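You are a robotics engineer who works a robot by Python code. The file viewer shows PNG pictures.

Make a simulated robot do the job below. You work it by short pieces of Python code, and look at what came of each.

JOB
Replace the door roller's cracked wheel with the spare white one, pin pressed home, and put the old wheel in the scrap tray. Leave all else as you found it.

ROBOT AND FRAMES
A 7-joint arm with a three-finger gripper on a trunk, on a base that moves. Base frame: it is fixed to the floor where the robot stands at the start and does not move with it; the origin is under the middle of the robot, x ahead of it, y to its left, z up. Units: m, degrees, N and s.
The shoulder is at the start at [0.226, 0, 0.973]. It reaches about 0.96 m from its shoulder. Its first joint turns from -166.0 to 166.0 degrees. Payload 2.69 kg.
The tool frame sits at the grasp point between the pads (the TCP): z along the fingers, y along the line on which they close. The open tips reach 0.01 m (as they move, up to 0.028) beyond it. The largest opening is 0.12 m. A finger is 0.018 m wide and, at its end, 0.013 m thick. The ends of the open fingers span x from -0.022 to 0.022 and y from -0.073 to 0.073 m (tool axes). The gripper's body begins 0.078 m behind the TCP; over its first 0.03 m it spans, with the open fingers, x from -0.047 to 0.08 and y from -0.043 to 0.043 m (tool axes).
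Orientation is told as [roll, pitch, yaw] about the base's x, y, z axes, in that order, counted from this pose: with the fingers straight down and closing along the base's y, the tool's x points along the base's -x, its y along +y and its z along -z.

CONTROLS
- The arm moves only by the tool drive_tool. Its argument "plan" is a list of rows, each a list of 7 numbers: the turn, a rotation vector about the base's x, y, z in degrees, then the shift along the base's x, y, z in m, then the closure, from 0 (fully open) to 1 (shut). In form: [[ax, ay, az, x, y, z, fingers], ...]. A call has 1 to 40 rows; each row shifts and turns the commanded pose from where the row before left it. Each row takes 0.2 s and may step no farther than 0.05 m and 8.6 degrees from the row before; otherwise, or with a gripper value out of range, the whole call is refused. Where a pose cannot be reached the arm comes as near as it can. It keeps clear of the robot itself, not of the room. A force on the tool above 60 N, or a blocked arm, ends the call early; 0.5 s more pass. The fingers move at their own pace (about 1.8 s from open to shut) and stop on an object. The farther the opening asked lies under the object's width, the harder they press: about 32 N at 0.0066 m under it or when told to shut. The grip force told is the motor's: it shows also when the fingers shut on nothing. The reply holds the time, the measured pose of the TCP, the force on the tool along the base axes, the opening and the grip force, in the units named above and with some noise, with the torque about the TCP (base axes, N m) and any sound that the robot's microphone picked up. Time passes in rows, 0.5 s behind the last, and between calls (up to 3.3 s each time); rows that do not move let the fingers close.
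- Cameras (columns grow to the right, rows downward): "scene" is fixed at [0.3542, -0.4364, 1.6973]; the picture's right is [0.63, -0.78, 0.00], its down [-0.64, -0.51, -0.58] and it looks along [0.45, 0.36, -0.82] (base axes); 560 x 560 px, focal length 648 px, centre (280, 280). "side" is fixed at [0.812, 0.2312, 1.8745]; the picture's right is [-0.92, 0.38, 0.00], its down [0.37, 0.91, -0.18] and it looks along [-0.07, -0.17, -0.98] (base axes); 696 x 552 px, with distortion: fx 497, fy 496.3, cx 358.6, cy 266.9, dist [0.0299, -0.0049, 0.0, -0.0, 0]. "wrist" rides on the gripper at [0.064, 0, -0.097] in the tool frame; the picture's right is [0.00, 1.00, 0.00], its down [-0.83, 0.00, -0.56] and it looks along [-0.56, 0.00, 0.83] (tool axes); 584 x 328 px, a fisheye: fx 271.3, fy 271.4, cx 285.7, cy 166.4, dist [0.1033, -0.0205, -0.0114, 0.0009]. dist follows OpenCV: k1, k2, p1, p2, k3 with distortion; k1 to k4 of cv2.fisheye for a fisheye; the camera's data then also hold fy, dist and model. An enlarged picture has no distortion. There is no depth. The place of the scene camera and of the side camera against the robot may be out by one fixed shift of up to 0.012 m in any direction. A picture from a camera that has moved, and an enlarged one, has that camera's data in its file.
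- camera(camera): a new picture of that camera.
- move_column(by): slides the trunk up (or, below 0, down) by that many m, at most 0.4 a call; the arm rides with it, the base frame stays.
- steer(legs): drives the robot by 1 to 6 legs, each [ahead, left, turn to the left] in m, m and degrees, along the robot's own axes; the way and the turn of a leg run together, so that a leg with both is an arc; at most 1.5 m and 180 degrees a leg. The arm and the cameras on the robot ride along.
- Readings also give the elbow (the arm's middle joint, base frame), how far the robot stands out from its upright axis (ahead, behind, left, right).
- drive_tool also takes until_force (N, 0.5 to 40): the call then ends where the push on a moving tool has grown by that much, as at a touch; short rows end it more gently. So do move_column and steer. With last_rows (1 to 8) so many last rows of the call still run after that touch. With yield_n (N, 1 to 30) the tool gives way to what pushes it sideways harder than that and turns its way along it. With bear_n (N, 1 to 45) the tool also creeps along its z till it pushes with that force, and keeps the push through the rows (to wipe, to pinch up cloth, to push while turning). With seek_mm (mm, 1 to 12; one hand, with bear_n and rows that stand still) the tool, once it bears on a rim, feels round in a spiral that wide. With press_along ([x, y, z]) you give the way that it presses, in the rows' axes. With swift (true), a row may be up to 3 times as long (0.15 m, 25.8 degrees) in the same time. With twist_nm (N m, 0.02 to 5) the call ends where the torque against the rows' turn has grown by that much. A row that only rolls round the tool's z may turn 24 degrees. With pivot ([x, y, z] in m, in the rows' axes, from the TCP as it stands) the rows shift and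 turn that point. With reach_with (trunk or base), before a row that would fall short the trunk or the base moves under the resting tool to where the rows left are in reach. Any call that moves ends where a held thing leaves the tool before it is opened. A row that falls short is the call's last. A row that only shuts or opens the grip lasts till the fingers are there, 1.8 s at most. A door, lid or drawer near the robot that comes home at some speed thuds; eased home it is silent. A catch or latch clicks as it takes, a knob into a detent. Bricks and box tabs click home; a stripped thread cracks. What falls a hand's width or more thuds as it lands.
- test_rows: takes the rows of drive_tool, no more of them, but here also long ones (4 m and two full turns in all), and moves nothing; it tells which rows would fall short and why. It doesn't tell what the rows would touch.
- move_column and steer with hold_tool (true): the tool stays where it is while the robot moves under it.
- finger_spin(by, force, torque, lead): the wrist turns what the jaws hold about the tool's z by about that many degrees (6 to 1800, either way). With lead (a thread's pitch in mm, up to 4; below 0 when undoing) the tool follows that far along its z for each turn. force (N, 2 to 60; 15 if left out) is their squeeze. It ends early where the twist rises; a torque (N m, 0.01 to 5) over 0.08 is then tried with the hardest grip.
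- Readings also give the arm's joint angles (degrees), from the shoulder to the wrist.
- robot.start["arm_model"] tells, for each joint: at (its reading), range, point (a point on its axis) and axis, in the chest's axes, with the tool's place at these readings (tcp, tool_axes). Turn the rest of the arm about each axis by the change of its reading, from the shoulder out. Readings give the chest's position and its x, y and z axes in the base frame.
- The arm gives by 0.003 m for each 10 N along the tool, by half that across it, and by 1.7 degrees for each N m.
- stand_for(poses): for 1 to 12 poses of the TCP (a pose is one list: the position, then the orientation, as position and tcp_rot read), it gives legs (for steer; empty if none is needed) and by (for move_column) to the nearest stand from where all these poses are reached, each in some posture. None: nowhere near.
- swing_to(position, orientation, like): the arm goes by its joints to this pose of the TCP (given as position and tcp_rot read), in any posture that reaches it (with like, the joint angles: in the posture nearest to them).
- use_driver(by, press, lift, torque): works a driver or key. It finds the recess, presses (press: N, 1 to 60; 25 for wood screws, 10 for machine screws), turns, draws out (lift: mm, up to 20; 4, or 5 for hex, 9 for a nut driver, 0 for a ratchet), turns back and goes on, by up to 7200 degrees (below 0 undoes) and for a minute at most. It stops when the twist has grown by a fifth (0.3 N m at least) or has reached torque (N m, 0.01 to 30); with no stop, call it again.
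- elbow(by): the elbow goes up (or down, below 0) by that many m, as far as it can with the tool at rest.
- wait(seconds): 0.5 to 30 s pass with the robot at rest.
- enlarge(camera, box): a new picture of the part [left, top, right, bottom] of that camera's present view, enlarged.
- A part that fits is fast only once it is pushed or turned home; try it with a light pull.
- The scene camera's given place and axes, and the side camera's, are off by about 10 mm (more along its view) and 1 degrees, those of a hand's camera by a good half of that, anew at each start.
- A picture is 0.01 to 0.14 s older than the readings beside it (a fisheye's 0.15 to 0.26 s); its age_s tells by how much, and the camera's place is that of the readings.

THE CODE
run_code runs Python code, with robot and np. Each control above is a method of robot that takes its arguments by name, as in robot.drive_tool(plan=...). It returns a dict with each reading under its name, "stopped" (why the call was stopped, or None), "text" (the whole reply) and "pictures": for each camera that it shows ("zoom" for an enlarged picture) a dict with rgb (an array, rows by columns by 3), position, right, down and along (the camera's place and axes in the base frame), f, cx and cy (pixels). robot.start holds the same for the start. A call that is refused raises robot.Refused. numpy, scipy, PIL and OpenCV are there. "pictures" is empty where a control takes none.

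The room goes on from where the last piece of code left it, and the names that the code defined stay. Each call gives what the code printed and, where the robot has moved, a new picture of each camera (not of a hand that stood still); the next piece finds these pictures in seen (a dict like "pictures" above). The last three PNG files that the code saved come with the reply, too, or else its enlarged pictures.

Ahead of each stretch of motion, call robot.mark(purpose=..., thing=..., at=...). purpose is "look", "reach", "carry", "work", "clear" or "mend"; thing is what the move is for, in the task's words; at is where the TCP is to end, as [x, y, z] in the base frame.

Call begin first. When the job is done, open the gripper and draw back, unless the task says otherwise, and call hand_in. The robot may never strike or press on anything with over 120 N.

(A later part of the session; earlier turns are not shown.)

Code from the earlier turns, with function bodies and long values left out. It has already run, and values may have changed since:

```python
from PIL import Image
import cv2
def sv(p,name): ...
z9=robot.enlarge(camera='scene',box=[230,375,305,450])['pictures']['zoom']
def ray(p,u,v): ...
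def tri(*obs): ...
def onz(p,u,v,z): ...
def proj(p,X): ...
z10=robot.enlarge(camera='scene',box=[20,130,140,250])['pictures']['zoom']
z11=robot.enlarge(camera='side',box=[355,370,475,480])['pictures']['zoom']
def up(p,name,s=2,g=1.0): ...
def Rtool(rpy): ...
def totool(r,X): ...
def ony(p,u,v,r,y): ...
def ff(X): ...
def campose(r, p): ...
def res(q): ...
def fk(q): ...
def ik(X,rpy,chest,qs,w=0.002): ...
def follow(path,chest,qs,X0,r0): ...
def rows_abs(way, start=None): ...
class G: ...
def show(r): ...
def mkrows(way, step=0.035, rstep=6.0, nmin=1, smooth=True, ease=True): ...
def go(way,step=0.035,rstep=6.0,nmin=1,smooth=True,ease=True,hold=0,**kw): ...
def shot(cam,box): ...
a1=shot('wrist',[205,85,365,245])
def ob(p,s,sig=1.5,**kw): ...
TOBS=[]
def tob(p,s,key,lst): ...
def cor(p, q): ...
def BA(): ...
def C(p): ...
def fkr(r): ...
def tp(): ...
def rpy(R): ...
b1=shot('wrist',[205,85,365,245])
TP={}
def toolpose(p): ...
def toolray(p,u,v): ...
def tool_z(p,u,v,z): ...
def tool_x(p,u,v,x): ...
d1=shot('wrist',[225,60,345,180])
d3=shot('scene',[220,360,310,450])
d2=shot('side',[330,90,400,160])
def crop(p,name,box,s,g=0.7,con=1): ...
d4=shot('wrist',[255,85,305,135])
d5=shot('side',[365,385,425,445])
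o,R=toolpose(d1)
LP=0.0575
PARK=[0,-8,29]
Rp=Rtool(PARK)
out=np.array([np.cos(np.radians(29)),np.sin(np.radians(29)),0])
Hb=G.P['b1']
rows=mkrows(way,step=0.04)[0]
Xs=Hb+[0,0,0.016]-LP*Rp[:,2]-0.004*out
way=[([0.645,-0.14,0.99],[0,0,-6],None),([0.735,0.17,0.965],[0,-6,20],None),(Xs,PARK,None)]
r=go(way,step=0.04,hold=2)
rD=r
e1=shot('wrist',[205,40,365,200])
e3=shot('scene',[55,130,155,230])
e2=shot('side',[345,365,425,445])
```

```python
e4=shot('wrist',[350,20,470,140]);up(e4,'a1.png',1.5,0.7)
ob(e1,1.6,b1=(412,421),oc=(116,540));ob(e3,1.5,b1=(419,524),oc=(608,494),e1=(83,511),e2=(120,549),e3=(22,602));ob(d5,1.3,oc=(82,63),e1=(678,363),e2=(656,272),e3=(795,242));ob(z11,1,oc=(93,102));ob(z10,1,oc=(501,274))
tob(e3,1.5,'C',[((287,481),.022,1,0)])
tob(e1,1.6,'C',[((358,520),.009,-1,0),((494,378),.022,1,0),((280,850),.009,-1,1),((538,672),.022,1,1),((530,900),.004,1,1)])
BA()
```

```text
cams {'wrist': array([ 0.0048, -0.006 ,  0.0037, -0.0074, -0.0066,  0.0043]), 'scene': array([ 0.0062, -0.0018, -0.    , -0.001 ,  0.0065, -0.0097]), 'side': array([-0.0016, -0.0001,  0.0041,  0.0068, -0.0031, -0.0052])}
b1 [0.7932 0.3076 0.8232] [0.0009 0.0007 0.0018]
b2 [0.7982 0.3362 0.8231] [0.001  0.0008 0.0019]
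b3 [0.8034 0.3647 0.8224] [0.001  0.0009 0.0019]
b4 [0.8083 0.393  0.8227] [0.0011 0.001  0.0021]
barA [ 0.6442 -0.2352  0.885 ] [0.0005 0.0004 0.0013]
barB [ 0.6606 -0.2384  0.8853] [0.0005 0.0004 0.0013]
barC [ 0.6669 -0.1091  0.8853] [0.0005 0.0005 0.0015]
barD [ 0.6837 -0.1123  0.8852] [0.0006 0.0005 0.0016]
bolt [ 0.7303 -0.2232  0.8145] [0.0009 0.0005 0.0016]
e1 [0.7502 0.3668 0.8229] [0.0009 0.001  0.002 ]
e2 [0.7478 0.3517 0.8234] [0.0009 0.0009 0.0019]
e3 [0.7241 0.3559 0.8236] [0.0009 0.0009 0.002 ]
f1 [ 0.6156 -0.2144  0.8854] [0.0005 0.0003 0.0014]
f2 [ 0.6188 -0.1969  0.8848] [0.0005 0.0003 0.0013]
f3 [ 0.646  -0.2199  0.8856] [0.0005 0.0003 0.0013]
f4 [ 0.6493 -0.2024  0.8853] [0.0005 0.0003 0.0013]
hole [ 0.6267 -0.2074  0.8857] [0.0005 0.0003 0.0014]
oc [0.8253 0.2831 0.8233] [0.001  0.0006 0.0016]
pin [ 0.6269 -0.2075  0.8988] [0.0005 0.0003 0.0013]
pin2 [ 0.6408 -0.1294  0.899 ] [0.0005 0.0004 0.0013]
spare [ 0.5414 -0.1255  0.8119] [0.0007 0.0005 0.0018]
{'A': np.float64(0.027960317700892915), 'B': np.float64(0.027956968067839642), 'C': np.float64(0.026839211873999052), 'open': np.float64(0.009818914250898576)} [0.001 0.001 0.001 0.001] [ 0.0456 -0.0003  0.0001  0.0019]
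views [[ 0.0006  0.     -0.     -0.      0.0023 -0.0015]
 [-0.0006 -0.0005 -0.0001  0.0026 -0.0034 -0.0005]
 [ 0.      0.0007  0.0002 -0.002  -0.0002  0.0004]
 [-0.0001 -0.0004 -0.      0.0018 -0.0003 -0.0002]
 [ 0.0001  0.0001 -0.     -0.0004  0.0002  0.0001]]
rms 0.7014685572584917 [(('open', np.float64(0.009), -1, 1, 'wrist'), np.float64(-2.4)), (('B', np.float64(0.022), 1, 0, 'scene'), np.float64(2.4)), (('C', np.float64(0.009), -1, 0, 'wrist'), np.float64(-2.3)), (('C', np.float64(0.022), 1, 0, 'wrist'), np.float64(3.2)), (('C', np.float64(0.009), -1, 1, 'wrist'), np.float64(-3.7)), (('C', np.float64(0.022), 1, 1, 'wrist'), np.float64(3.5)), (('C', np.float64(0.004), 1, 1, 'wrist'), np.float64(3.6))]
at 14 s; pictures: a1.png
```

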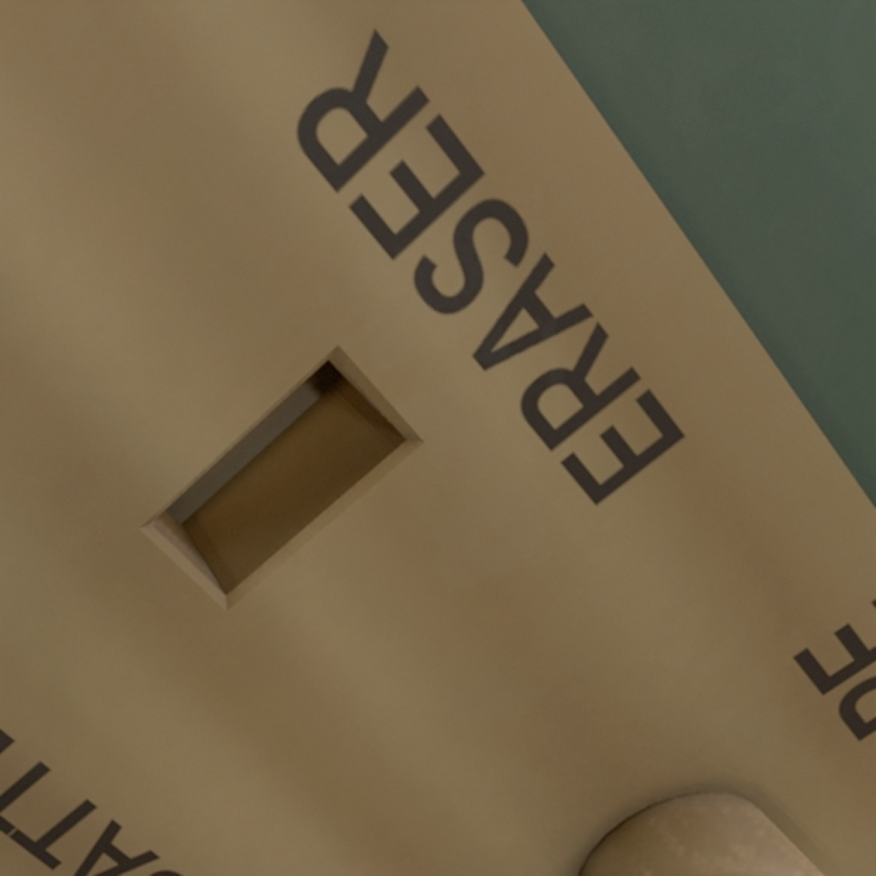

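```python
TOBS[:]=[t for t in TOBS if not(t[6]=='C' and t[0]['cam']=='wrist')]
ob(e4,1.5,e1=(226,609),e2=(140,527),e3=(338,346))
BA()
o,R=toolpose(e1);Hb=G.P['b1']
print('hole in tool',R.T@(Hb-o))
print('tip',tool_x(e1,438/1.6,456/1.6,0.002),'head',tool_x(e1,430/1.6,659/1.6,0))
zt=Hb[2]
for u,v in [(335,420),(490,424),(346,420),(480,424),(412,352),(412,358),(412,480)]: print(u,v,(onz(C(e1),u/1.6,v/1.6,zt-0.0005)-Hb)*1000)
for dep in (0.016,0.018,0.020,0.022,0.024): print(dep,proj(C(e1),Hb+0.0075*out-[0,0,dep])*1.6)
for z in (0.0195,0.055,0.0575,0.06): print(z,proj(C(e3),o+R@[0,0,z])*1.5)
```

```text
cams {'wrist': array([ 0.0048, -0.0057,  0.003 , -0.0052, -0.0065,  0.0043]), 'scene': array([ 0.0053, -0.003 , -0.0005, -0.0023,  0.0074, -0.0095]), 'side': array([-0.0016,  0.0018,  0.004 ,  0.0085, -0.0031, -0.0045])}
b1 [0.7934 0.3079 0.8222] [0.0007 0.0007 0.0014]
b2 [0.7985 0.3363 0.8223] [0.0007 0.0008 0.0016]
b3 [0.8037 0.3648 0.8216] [0.0008 0.0009 0.0017]
b4 [0.8086 0.3931 0.8218] [0.0008 0.001  0.0018]
barA [ 0.644  -0.2352  0.8849] [0.0005 0.0003 0.0013]
barB [ 0.6604 -0.2384  0.8852] [0.0005 0.0003 0.0013]
barC [ 0.6668 -0.1091  0.885 ] [0.0005 0.0005 0.0014]
barD [ 0.6836 -0.1122  0.8849] [0.0006 0.0005 0.0015]
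bolt [ 0.7302 -0.2233  0.8141] [0.0008 0.0005 0.0015]
e1 [0.7507 0.3668 0.8223] [0.0007 0.0009 0.0016]
e2 [0.7481 0.3518 0.8224] [0.0007 0.0008 0.0016]
e3 [0.7242 0.3561 0.8227] [0.0006 0.0008 0.0016]
f1 [ 0.6154 -0.2144  0.8853] [0.0004 0.0003 0.0013]
f2 [ 0.6186 -0.1969  0.8847] [0.0004 0.0003 0.0013]
f3 [ 0.6459 -0.2199  0.8855] [0.0005 0.0003 0.0013]
f4 [ 0.6492 -0.2024  0.8852] [0.0005 0.0003 0.0013]
hole [ 0.6266 -0.2074  0.8856] [0.0005 0.0003 0.0014]
oc [0.8255 0.2832 0.8225] [0.0007 0.0006 0.0014]
pin [ 0.6267 -0.2074  0.8987] [0.0004 0.0003 0.0013]
pin2 [ 0.6408 -0.1293  0.8988] [0.0005 0.0004 0.0013]
spare [ 0.5412 -0.1254  0.8117] [0.0006 0.0005 0.0017]
{'A': np.float64(0.028229986315001173), 'B': np.float64(0.028225298968133954), 'C': np.float64(0.02713649149740545), 'open': np.float64(0.009834662289170008)} [0.001  0.001  0.0018 0.001 ] [ 0.0459 -0.0002  0.0004  0.0022]
views [[ 0.0006  0.0001 -0.     -0.0003  0.0015 -0.0015]
 [-0.0006 -0.0005 -0.0001  0.0024 -0.0035 -0.0005]
 [ 0.      0.0007  0.0002 -0.002  -0.0003  0.0005]
 [-0.0001 -0.0004 -0.      0.0015 -0.0004 -0.0002]
 [ 0.0002  0.0001 -0.0001 -0.0004  0.0009  0.0003]]
rms 0.5344373483568489 [(('open', np.float64(0.009), -1, 1, 'wrist'), np.float64(-2.4))]
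hole in tool [-0.0001 -0.0029  0.0722]
tip [0.002  0.0002 0.0577] head [0.     0.0003 0.0185]
335 420 [ 4.327  -8.2769 -0.5   ]
490 424 [-3.9066  7.7848 -0.5   ]
346 420 [ 3.7101 -7.1552 -0.5   ]
480 424 [-3.3448  6.7631 -0.5   ]
412 352 [-7.6381 -4.3627 -0.5   ]
412 358 [-6.9841 -4.026  -0.5   ]
412 480 [ 7.2144  3.2848 -0.5   ]
0.016 [[420.6323 411.8079]]
0.018 [[421.0377 403.9843]]
0.02 [[421.4367 396.2823]]
0.022 [[421.8296 388.6993]]
0.024 [[422.2164 381.2326]]
0.0195 [[341.7195 378.6595]]
0.055 [[385.4432 478.185 ]]
0.0575 [[388.433  484.9903]]
0.06 [[391.4113 491.7698]]
at 14 s; pictures: none, as the robot has not moved
```

```python
e5=shot('scene',[80,160,125,205])
def overlay(p,name,curves,s=1.5,g=0.7):
    im=(np.clip(p['rgb']/255.,0,1)**g*255).astype(np.uint8);im=cv2.resize(im,None,fx=s,fy=s,interpolation=cv2.INTER_CUBIC)
    for X,col in curves:
        uv=proj(C(p),np.array(X))*s
        cv2.polylines(im,[np.round(uv*16).astype(np.int32)],False,col,1,cv2.LINE_AA,4)
    Image.fromarray(im).save(name)
def circ(c,r,R=np.eye(3)):
    t=np.linspace(0,2*np.pi,49);return np.array(c)+r*(np.outer(np.cos(t),R[:,0])+np.outer(np.sin(t),R[:,1]))
def pinmodel(o,R,zt=0.0190):
    return [(circ(o+R@[0,0,zt],0.007,R),(255,0,0)),(circ(o+R@[0,0,zt+0.014],0.007,R),(255,0,0)),(circ(o+R@[0,0,zt+0.036],0.003,R),(255,0,0)),(circ(o+R@[0,0,zt+0.038],0.002,R),(255,0,0))]
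def pads(o,R,w,zt=0.028):
    L=[]
    for x0,x1,s_ in((-.009,.009,-1),(.004,.022,1),(-.022,-.004,1)):
        L.append(([o+R@[x,s_*w/2,z] for x,z in((x0,zt-.046),(x0,zt),(x1,zt),(x1,zt-.046))],(0,255,0)))
    return L
cv=pinmodel(o,R)+[(circ(Hb,0.009),(0,255,255))]+pads(o,R,0.0133)
overlay(e5,'a3.png',cv);overlay(e1,'a1.png',cv,1.6)
```

```text
at 14 s; pictures: a3.png, a1.png
```

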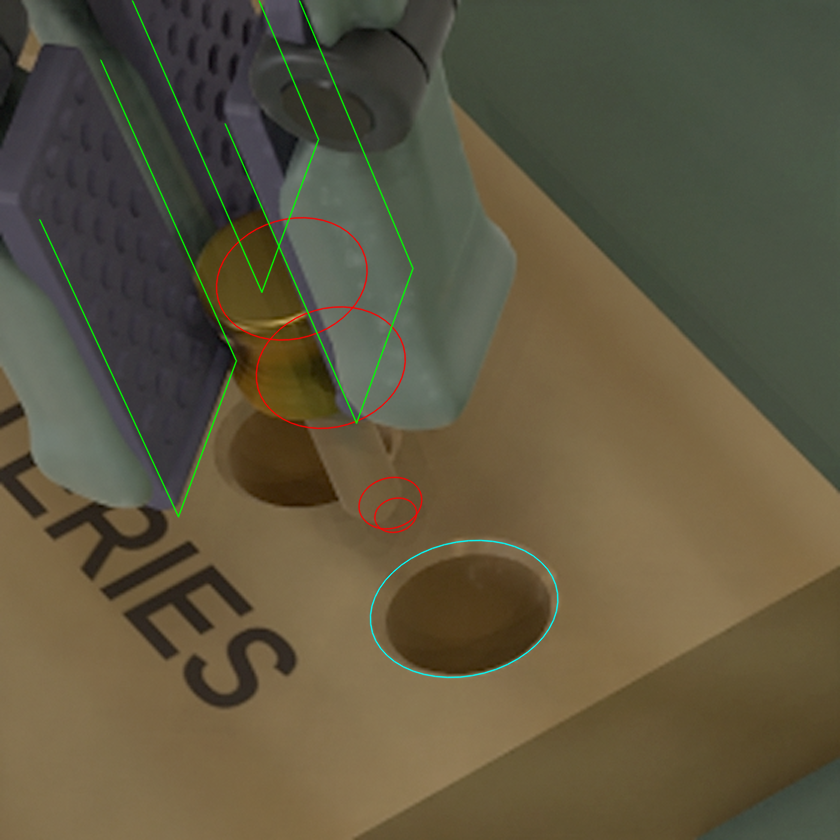

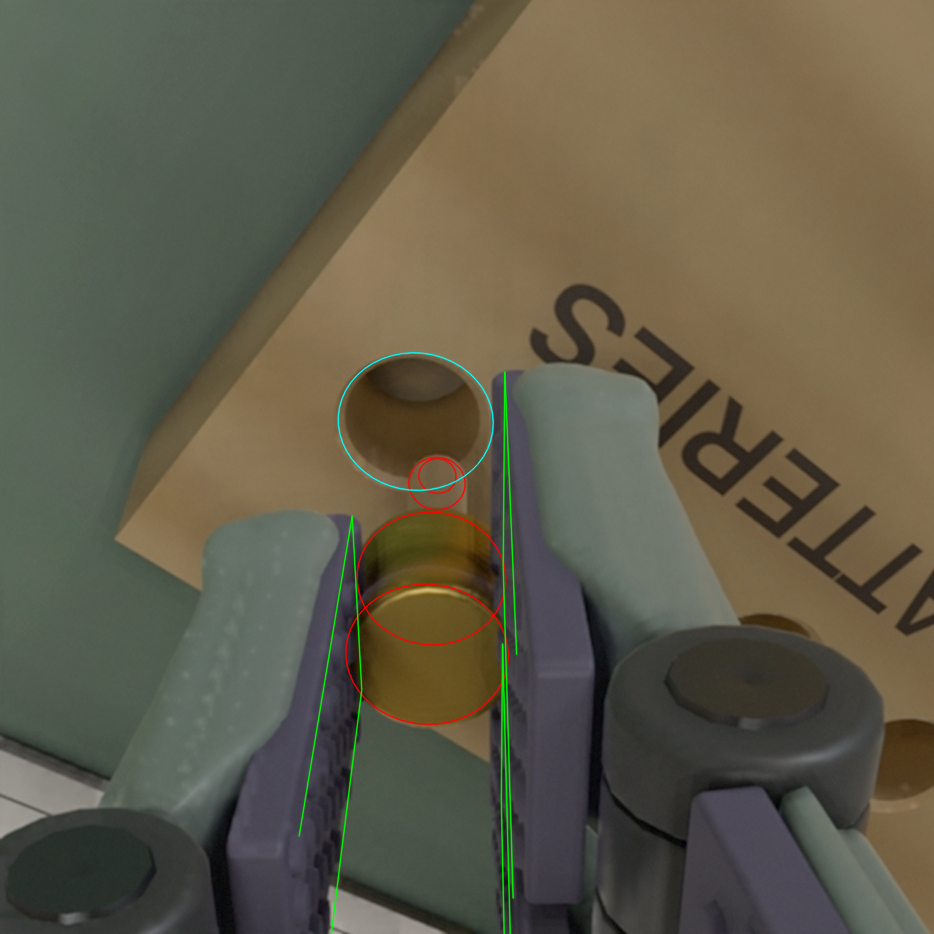

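```python
tip=o+R@[0,0.0003,0.057]
T=Hb-0.001*out-0.0005*R[:,1]
d1_=np.r_[T[:2]-tip[:2],Hb[2]+0.002-tip[2]]
X1=G.X+d1_;X2=X1+[0,0,-0.002-0.0185-0.002]
print(d1_)
robot.mark(purpose='carry',thing='pin, to stand in an empty hole of the organizer meanwhile',at=list(map(float,X2)))
r=go([(X1,None,None),(X2,None,None)],step=0.005,until_force=2.5)
rE=r
g1=shot('wrist',[225,70,345,190]);g3=shot('scene',[75,155,135,215])
TP[rE['time']]=toolpose(g1)
up(g1,'a1.png',1.5,0.7);up(g3,'a3.png',1.5,0.7)
print(fkr(r),toolpose(g1)[0])
```

```text
[ 0.0029 -0.0026 -0.013 ]
{'stopped': None, 'time': 16.8, 'position': [0.7861, 0.3046, 0.8586], 'tcp_rot': [-0.1, -8.0, 28.9], 'ft_force': [0.0, 0.0, -0.3], 'ft_torque': [0.01, 0.01, -0.03], 'width': 0.0133, 'gripper_force': 32.2, 'joint angles': [-66.0, 98.4, 82.7, 74.2, 88.8, 92.9, 142.3], 'elbow': [0.4021, 0.3088, 1.0295], 'chest position': [0.1264, 0.0006, 0.9736]}
cmd [0.7861 0.3046 0.8586]
(array([0.7875, 0.3048, 0.8592]), array([ 0.0027, -8.0546, 28.9888])) [0.786  0.3025 0.8582]
at 17 s; pictures: scene, wrist, side, a1.png, a3.png
```

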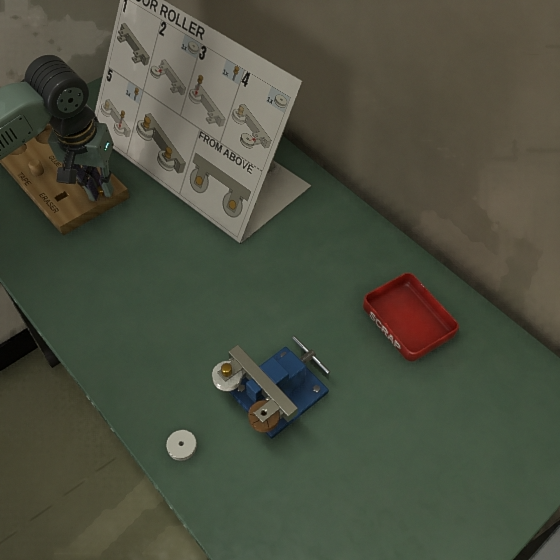

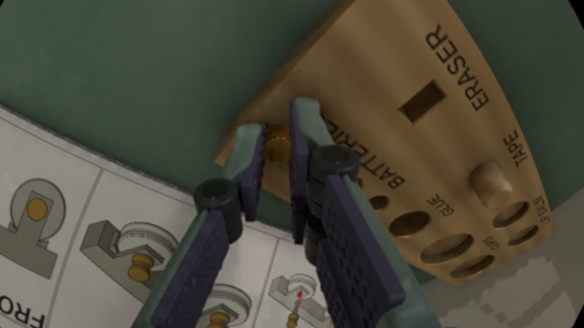

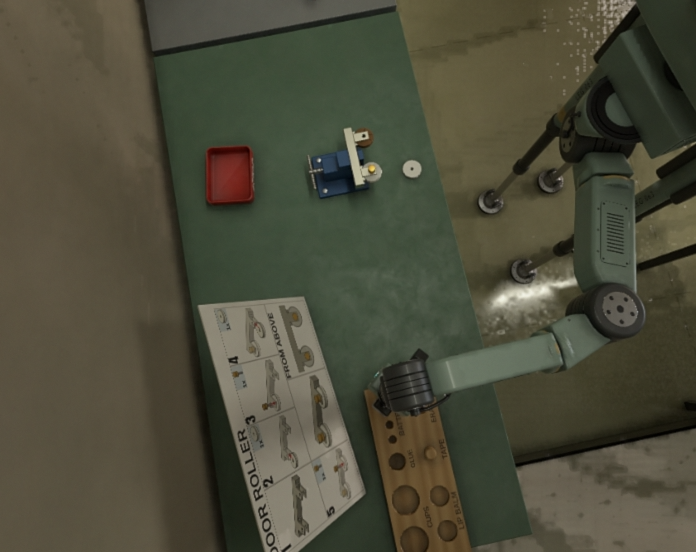

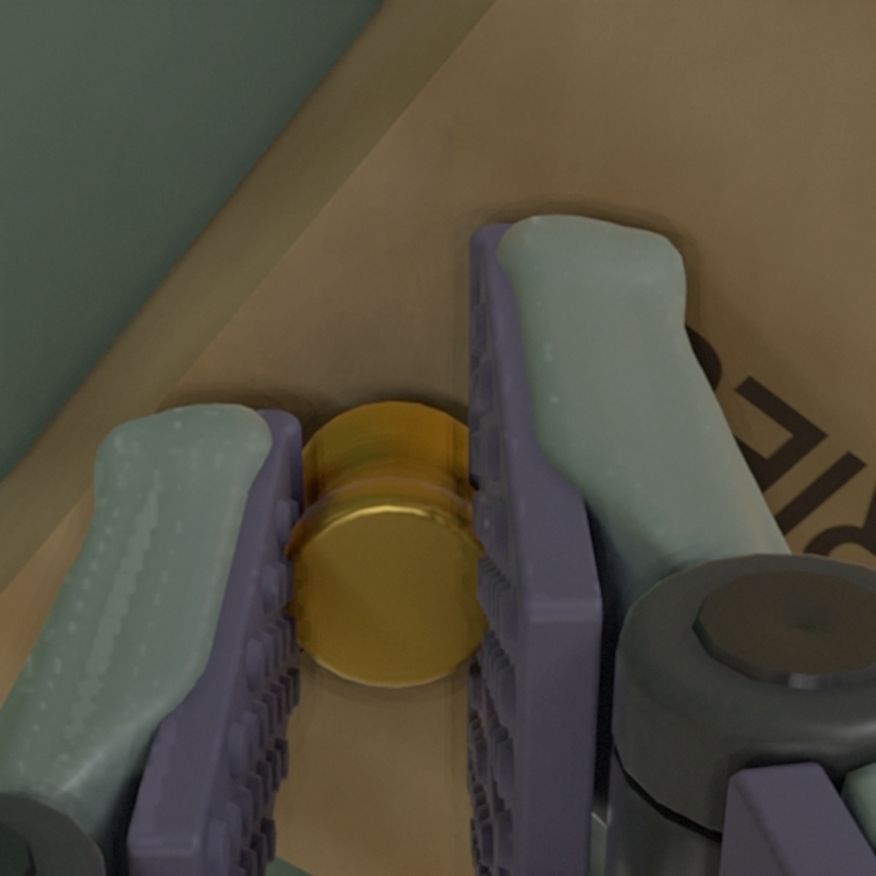

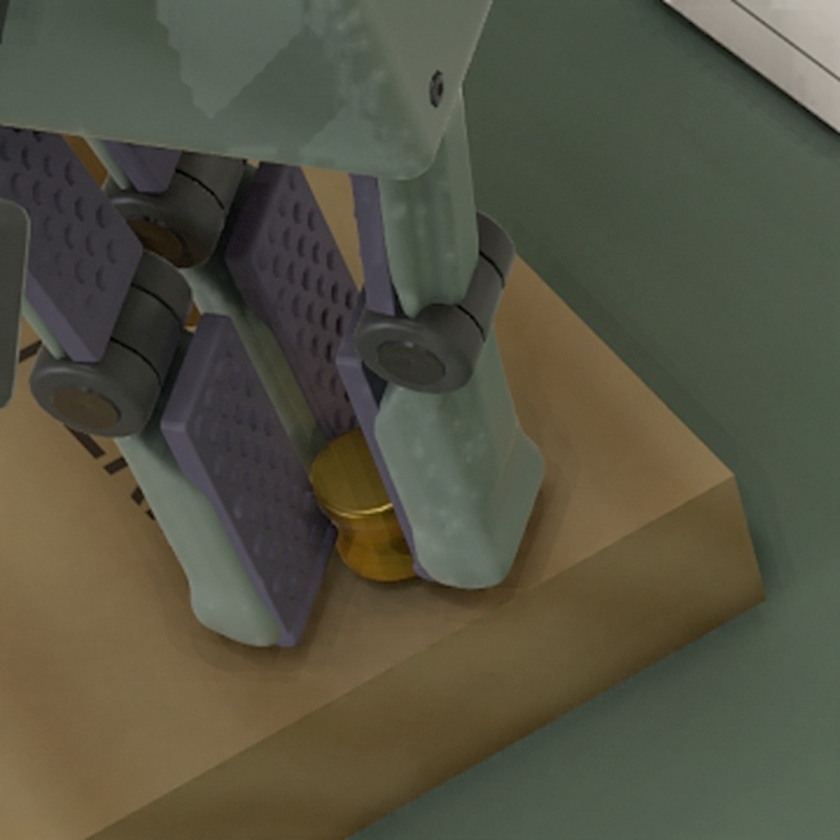

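```python
r=go([(G.X+[0,0,-0.006],None,None)],step=0.001,ease=False,until_force=2.5)
rE2=r
g1=shot('wrist',[225,70,345,190]);g3=shot('scene',[75,155,135,215])
TP[rE2['time']]=toolpose(g1)
up(g1,'a1.png',1.5,0.7);up(g3,'a3.png',1.5,0.7)
print(fkr(r),toolpose(g1)[0])
```

```text
{'stopped': "stopped in row 4: the force on the tool changed by as much as was asked; the commanded pose now lies on the row's line, as far along as the tool got", 'time': 18.1, 'position': [0.7861, 0.3047, 0.8585], 'tcp_rot': [-0.1, -8.0, 28.9], 'ft_force': [0.7, -0.4, 0.1], 'ft_torque': [0.03, 0.0, -0.01], 'width': 0.0133, 'gripper_force': 32.0, 'joint angles': [-66.0, 98.4, 82.7, 74.2, 88.8, 92.8, 142.4], 'elbow': [0.4034, 0.3101, 1.029], 'chest position': [0.1263, 0.0006, 0.9736]}
cmd [0.7861 0.3047 0.8585]
(array([0.7878, 0.3048, 0.8592]), array([-0.0441, -8.1338, 28.8878])) [0.7859 0.3026 0.858 ]
at 18 s; pictures: scene, wrist, side, a1.png, a3.png
```

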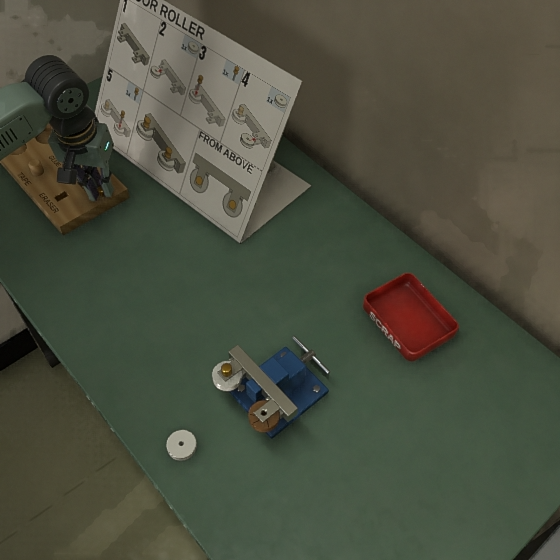

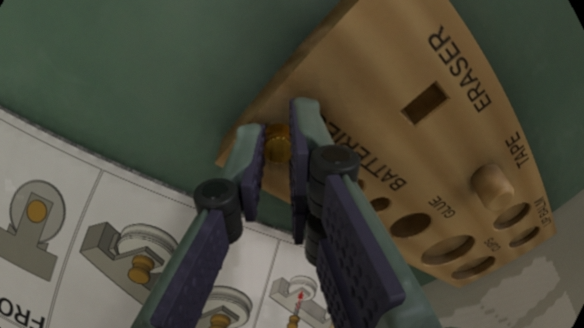

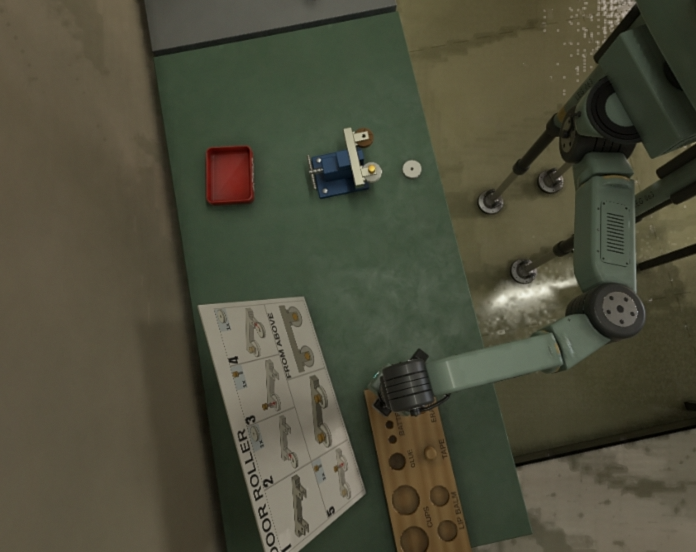

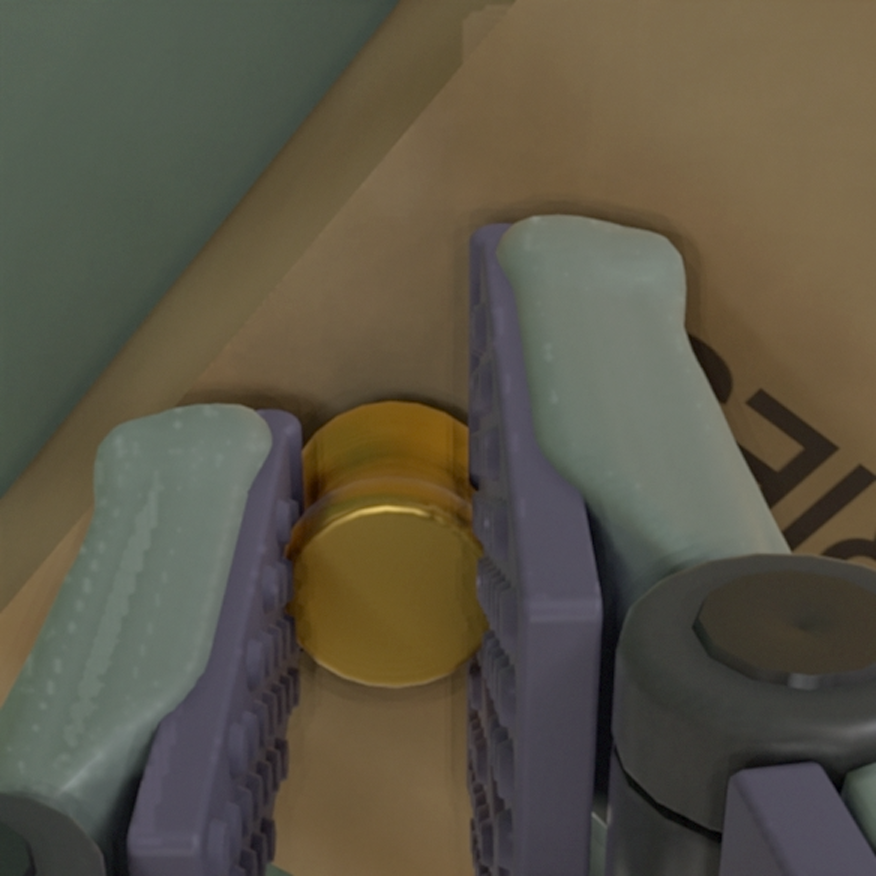

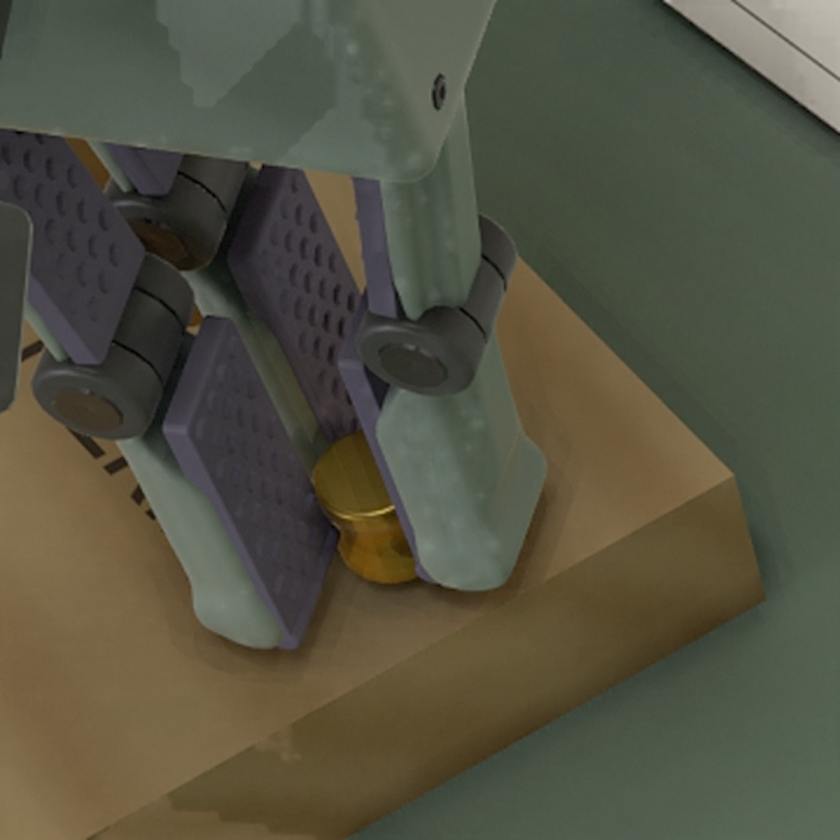

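```python
robot.mark(purpose='clear',thing='pin',at=list(map(float,G.X)))
r=robot.drive_tool(plan=[[0,0,0,0,0,0,0.76]]);G.c=0.76;G.r=r;show(r);rPark=r
h1=shot('wrist',[225,70,345,190]);h3=shot('scene',[75,155,135,215]);hw=robot.camera(camera='wrist')['pictures']['wrist']
h4=shot('wrist',[350,20,470,140])
TP[r['time']]=toolpose(h1)
up(h1,'a1.png',1.5,0.7);up(h3,'a3.png',1.5,0.7)
print(fkr(r),toolpose(h1)[0])
```

```text
{'stopped': None, 'time': 18.9, 'position': [0.7861, 0.3047, 0.8585], 'tcp_rot': [-0.1, -8.0, 28.9], 'ft_force': [-0.8, -1.0, -0.1], 'ft_torque': [0.01, 0.0, -0.01], 'width': 0.0282, 'gripper_force': 0.1, 'joint angles': [-66.0, 98.4, 82.8, 74.2, 88.8, 92.8, 142.4], 'elbow': [0.4034, 0.3101, 1.029], 'chest position': [0.1263, 0.0006, 0.9736]}
(array([0.7875, 0.305 , 0.8586]), array([ 0.0356, -8.0741, 28.8912])) [0.7858 0.3025 0.858 ]
at 19 s; pictures: scene, wrist, side, a1.png, a3.png
```

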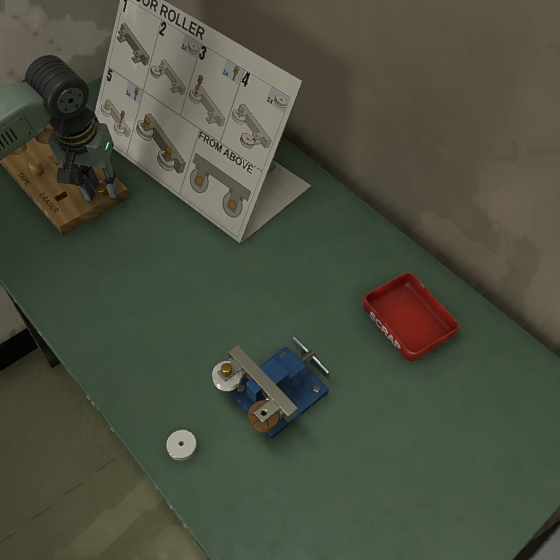

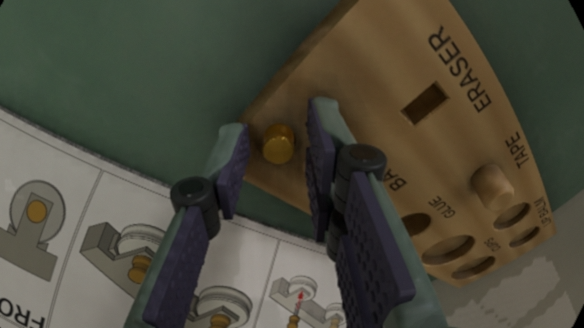

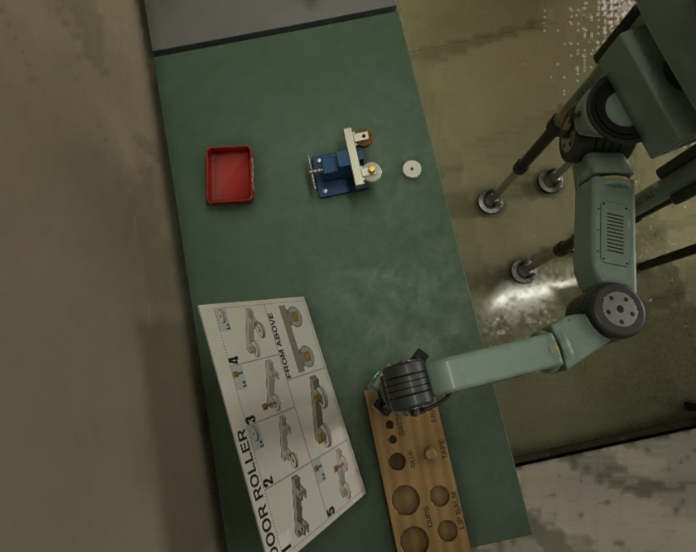

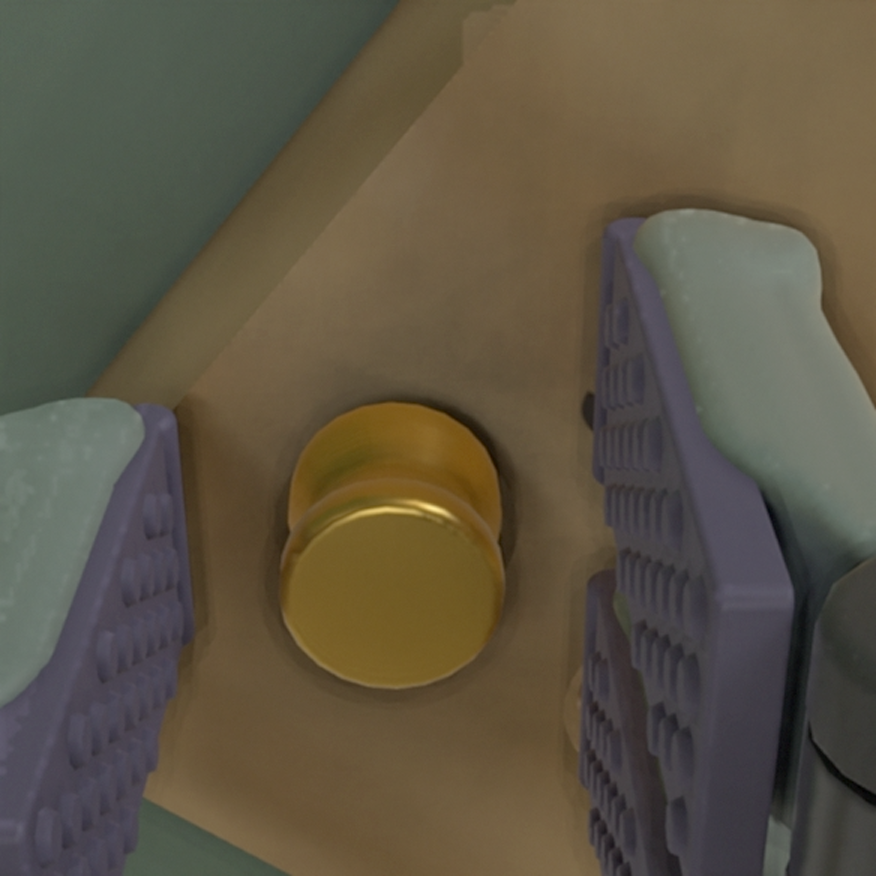

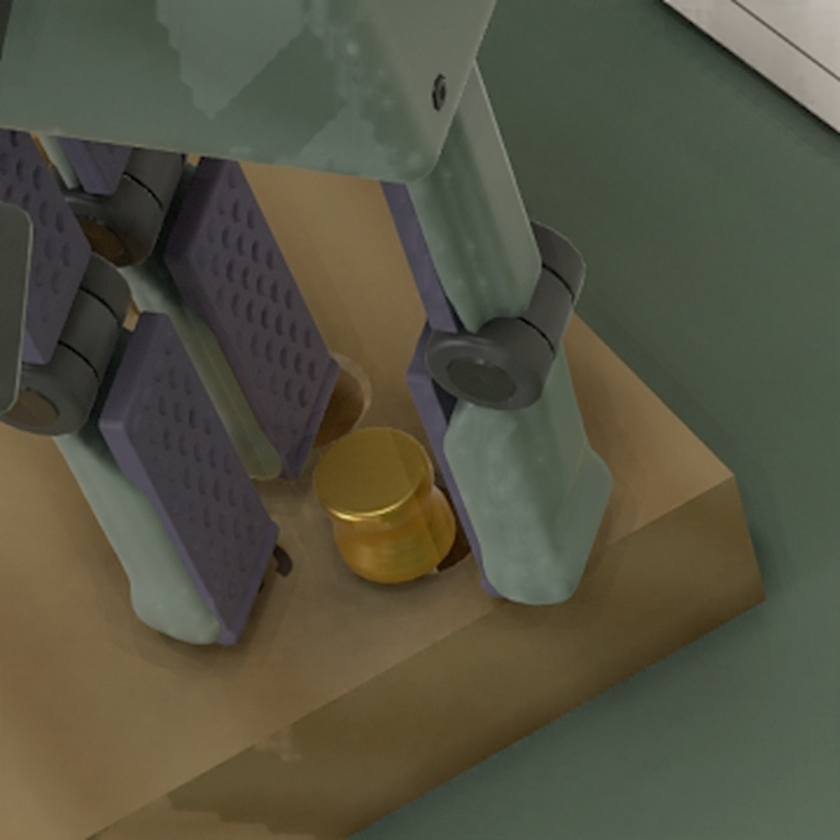

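```python
ob(a1,1.6,k1=(238,260),k2=(373,169),k3=(471,204));ob(b1,1.6,k1=(254,152),k2=(434,31),k3=(561,81));ob(z9,1,2,k1=(288,389),k2=(172,359),k3=(150,295));ob(d1,1.5,k1=(207,271),k2=(406,132),k3=(547,189))
BA()
P=G.P;Hf=(P['hole']+P['pin'])/2;ZT=np.mean([P[k][2] for k in('f1','f2','f3','f4','barA','barB')]);Hf[2]=ZT
d=P['barD']+P['barC']-P['barA']-P['barB'];YAW=-np.degrees(np.arctan2(d[0],d[1]))
a=np.array([np.cos(np.radians(YAW)),np.sin(np.radians(YAW)),0]);b=np.array([-a[1],a[0],0]);ez=np.array([0,0,1.])
def F(x,y,z): return Hf+(a*x+b*y+ez*z)/1000
def Fi(X): d=(X-Hf)*1000;return np.round([d@a,d@b,d[2]],1)
print(YAW,Hf,{k:Fi(P[k]) for k in P if k[0] in 'fk' or k[:3] in('bar','pin','spa')})
i3=shot('scene',[215,355,305,445]);i2=shot('side',[335,118,395,178]);i4=shot('side',[385,145,440,195]);i5=shot('scene',[155,420,205,470])
zk=np.mean([Fi(P[k])[2] for k in('k1','k2','k3')])
def box(x0,x1,y0,y1,z): return [F(x0,y0,z),F(x1,y0,z),F(x1,y1,z),F(x0,y1,z),F(x0,y0,z)]
cv=[(circ(F(0,0,zk-0.7),0.020),(255,0,0)),(circ(F(0,0,zk-11.3),0.020),(255,0,0)),(box(-10,21.5,-9,9,0),(0,255,0)),(box(-10,21.5,-9,9,-4),(0,255,0)),(box(9.5,21.5,28.5,50.5,-1),(255,255,0)),([F(15.7,-16.5,zk),F(15.7,-16.5,zk-12)],(0,255,255)),([F(15.7,16.5,zk),F(15.7,16.5,zk-12)],(0,255,255))]
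overlay(i3,'a3.png',cv);overlay(i2,'a2.png',cv,1.3);overlay(a1,'a1.png',cv,1.6)
```

```text
cams {'wrist': array([ 0.0049, -0.0058,  0.0031, -0.0055, -0.0066,  0.0043]), 'scene': array([ 0.0052, -0.0032, -0.0007, -0.0025,  0.0076, -0.0095]), 'side': array([-0.0017,  0.002 ,  0.0039,  0.0087, -0.003 , -0.0045])}
b1 [0.7934 0.3079 0.8222] [0.0007 0.0007 0.0014]
b2 [0.7985 0.3363 0.8222] [0.0007 0.0008 0.0016]
b3 [0.8037 0.3648 0.8215] [0.0008 0.0009 0.0017]
b4 [0.8086 0.3931 0.8218] [0.0008 0.001  0.0018]
barA [ 0.644  -0.2352  0.885 ] [0.0005 0.0003 0.0013]
barB [ 0.6604 -0.2384  0.8852] [0.0005 0.0003 0.0012]
barC [ 0.6668 -0.1091  0.885 ] [0.0005 0.0005 0.0014]
barD [ 0.6837 -0.1123  0.8849] [0.0006 0.0005 0.0015]
bolt [ 0.7302 -0.2233  0.8141] [0.0008 0.0005 0.0015]
e1 [0.7507 0.3669 0.8223] [0.0007 0.0009 0.0016]
e2 [0.7481 0.3518 0.8224] [0.0007 0.0008 0.0016]
e3 [0.7242 0.3561 0.8226] [0.0006 0.0008 0.0016]
f1 [ 0.6154 -0.2144  0.8853] [0.0004 0.0003 0.0013]
f2 [ 0.6187 -0.1969  0.8847] [0.0004 0.0003 0.0013]
f3 [ 0.6459 -0.22    0.8855] [0.0005 0.0003 0.0013]
f4 [ 0.6492 -0.2024  0.8852] [0.0005 0.0003 0.0013]
hole [ 0.6266 -0.2074  0.8857] [0.0005 0.0003 0.0014]
k1 [ 0.6163 -0.224   0.8809] [0.0005 0.0003 0.0015]
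k2 [ 0.6076 -0.2043  0.881 ] [0.0005 0.0003 0.0016]
k3 [ 0.6146 -0.1932  0.8806] [0.0006 0.0003 0.0017]
oc [0.8256 0.2832 0.8224] [0.0007 0.0006 0.0014]
pin [ 0.6267 -0.2074  0.8987] [0.0004 0.0003 0.0012]
pin2 [ 0.6408 -0.1293  0.8988] [0.0005 0.0004 0.0013]
spare [ 0.5412 -0.1254  0.8117] [0.0006 0.0005 0.0017]
{'A': np.float64(0.028225956602804136), 'B': np.float64(0.02822146444883238), 'C': np.float64(0.027108613739628466), 'open': np.float64(0.0098401513349123)} [0.001  0.001  0.0018 0.001 ] [ 0.0459 -0.0002  0.0004  0.0022]
views [[ 0.0006  0.     -0.     -0.0002  0.0015 -0.0015]
 [-0.0006 -0.0005 -0.0001  0.0025 -0.0036 -0.0005]
 [ 0.0001  0.0007  0.0001 -0.0019 -0.0003  0.0005]
 [-0.0001 -0.0004  0.0002  0.0012 -0.0004 -0.0002]
 [ 0.0002  0.0001 -0.0001 -0.0004  0.0009  0.0003]]
rms 0.5343926098129881 [(('open', np.float64(0.009), -1, 1, 'wrist'), np.float64(-2.4)), (('B', np.float64(0.022), 1, 0, 'scene'), np.float64(2.2))]
-10.336134673222864 [ 0.6267 -0.2074  0.8852] {'barA': array([ 22.1, -24.2,  -0.2]), 'barB': array([ 38.8, -24.4,   0.1]), 'barC': array([ 21.9, 104. ,  -0.1]), 'barD': array([ 39. , 103.8,  -0.2]), 'f1': array([-9.8, -8.9,  0.2]), 'f2': array([-9.8,  8.9, -0.4]), 'f3': array([21.1, -8.9,  0.4]), 'f4': array([21.2,  9. ,  0. ]), 'k1': array([ -7.2, -18.2,  -4.3]), 'k2': array([-19.4,  -0.3,  -4.2]), 'k3': array([-14.4,  11.8,  -4.6]), 'pin': array([ 0.1, -0. , 13.5]), 'pin2': array([-0.1, 79.4, 13.7]), 'spare': array([-98.8,  65.3, -73.4])}
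at 19 s; pictures: a3.png, a2.png, a1.png
```

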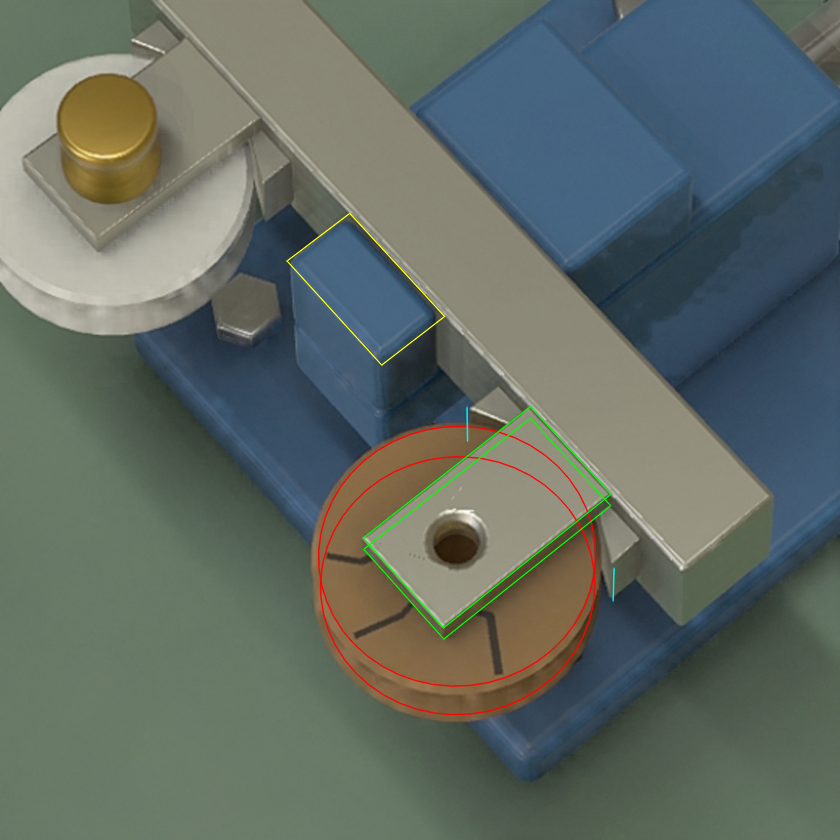

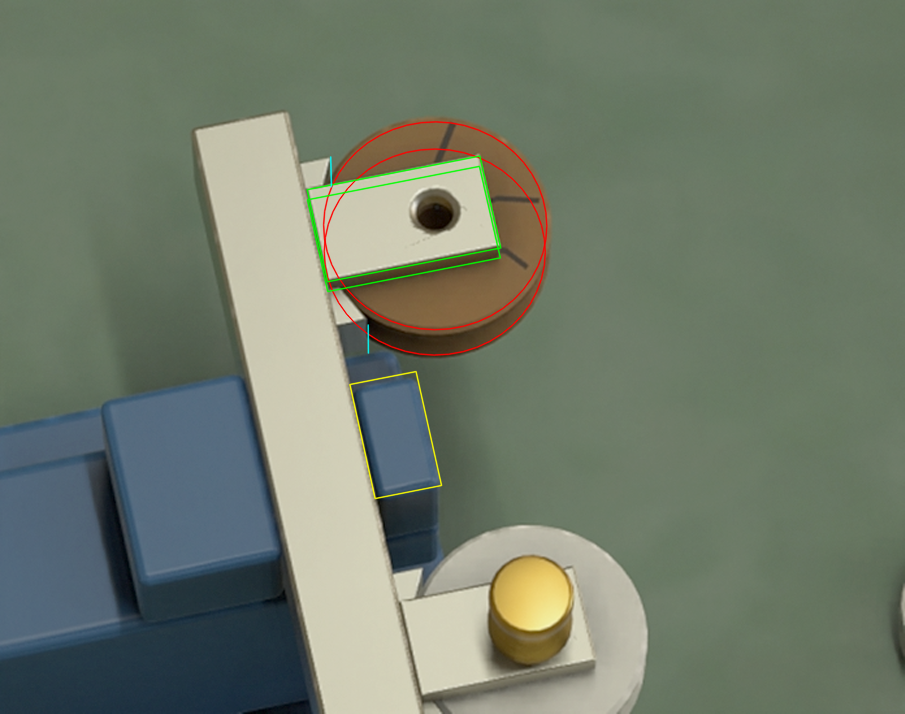

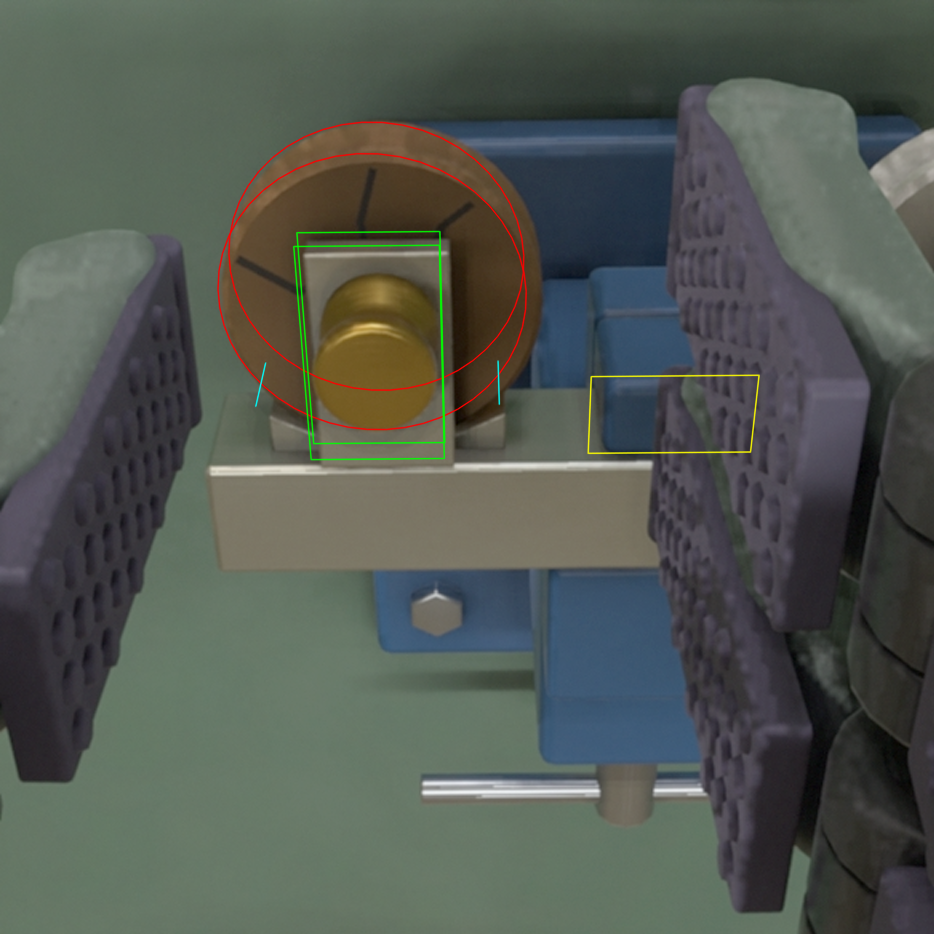

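```python
YG=YAW+25;xg=np.array([np.cos(np.radians(YG)),np.sin(np.radians(YG)),0]);yg=np.array([-xg[1],xg[0],0])
XW=F(0,0,-15+28)-0.005*xg
way=[(G.X-0.028*Rp[:,2],PARK,0.74),([0.755,0.22,0.925],[0,-6,27],0.66),([0.645,-0.11,0.965],[0,-1,17],0.59),(XW+[0,0,0.027],[0,0,YG],0.59)]
rows=mkrows(way,step=0.038)[0];print(len(rows),robot.test_rows(plan=rows)['text'],XW)
print(np.round(G.X+np.cumsum(np.array(rows)[:,3:6],0),3))
```

```text
20 every row is in reach [ 0.6218 -0.2087  0.8982]
[[ 0.785  0.304  0.873]
 [ 0.781  0.3    0.892]
 [ 0.772  0.277  0.908]
 [ 0.762  0.243  0.92 ]
 [ 0.752  0.212  0.927]
 [ 0.742  0.183  0.933]
 [ 0.732  0.153  0.939]
 [ 0.721  0.123  0.944]
 [ 0.711  0.093  0.949]
 [ 0.7    0.063  0.953]
 [ 0.69   0.033  0.957]
 [ 0.679  0.002  0.96 ]
 [ 0.669 -0.028  0.962]
 [ 0.66  -0.058  0.964]
 [ 0.651 -0.088  0.965]
 [ 0.643 -0.117  0.965]
 [ 0.636 -0.146  0.958]
 [ 0.629 -0.175  0.944]
 [ 0.624 -0.197  0.931]
 [ 0.622 -0.209  0.925]]
at 19 s; pictures: scene, wrist, side
```

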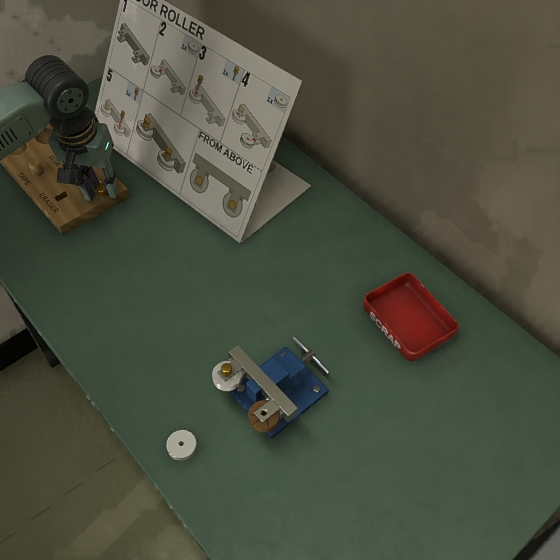

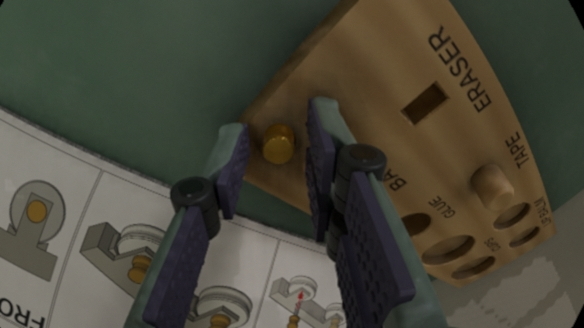

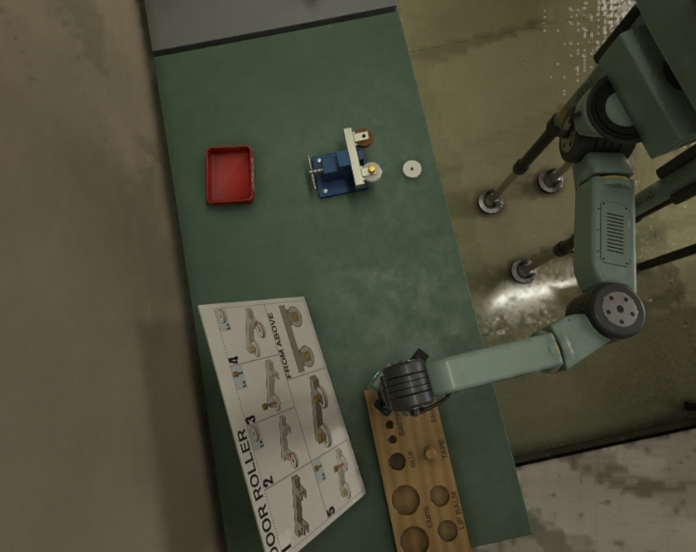

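```python
robot.mark(purpose='reach',thing='cracked wheel',at=list(map(float,XW)))
r=go(way,step=0.038,hold=2);rF=r
j1=shot('wrist',[195,55,375,235]);j3=shot('scene',[215,360,315,460]);j2=shot('side',[330,95,410,175])
TP[rF['time']]=toolpose(j1)
up(j1,'a1.png',1.6,0.7);up(j3,'a3.png',1.5,0.7);up(j2,'a2.png',1.3,0.7)
print(fkr(r),toolpose(j1)[0],rpy(toolpose(j1)[1]))
```

```text
{'stopped': None, 'time': 23.5, 'position': [0.6226, -0.2094, 0.9233], 'tcp_rot': [0.0, 0.1, 14.7], 'ft_force': [-0.1, -0.2, -0.4], 'ft_torque': [-0.04, -0.03, 0.03], 'width': 0.0489, 'gripper_force': 0.1, 'joint angles': [-30.1, 111.9, 77.4, 106.6, 65.2, 95.1, 85.3], 'elbow': [0.5313, 0.1373, 1.1106], 'chest position': [0.1256, -0.0001, 0.972]}
cmd [ 0.6218 -0.2087  0.9252]
(array([ 0.622 , -0.2099,  0.9242]), array([ 0.0958,  0.1546, 14.639 ])) [ 0.6217 -0.211   0.9239] [ 0.0646  0.0265 14.7842]
at 23 s; pictures: scene, wrist, side, a1.png, a3.png, a2.png
```

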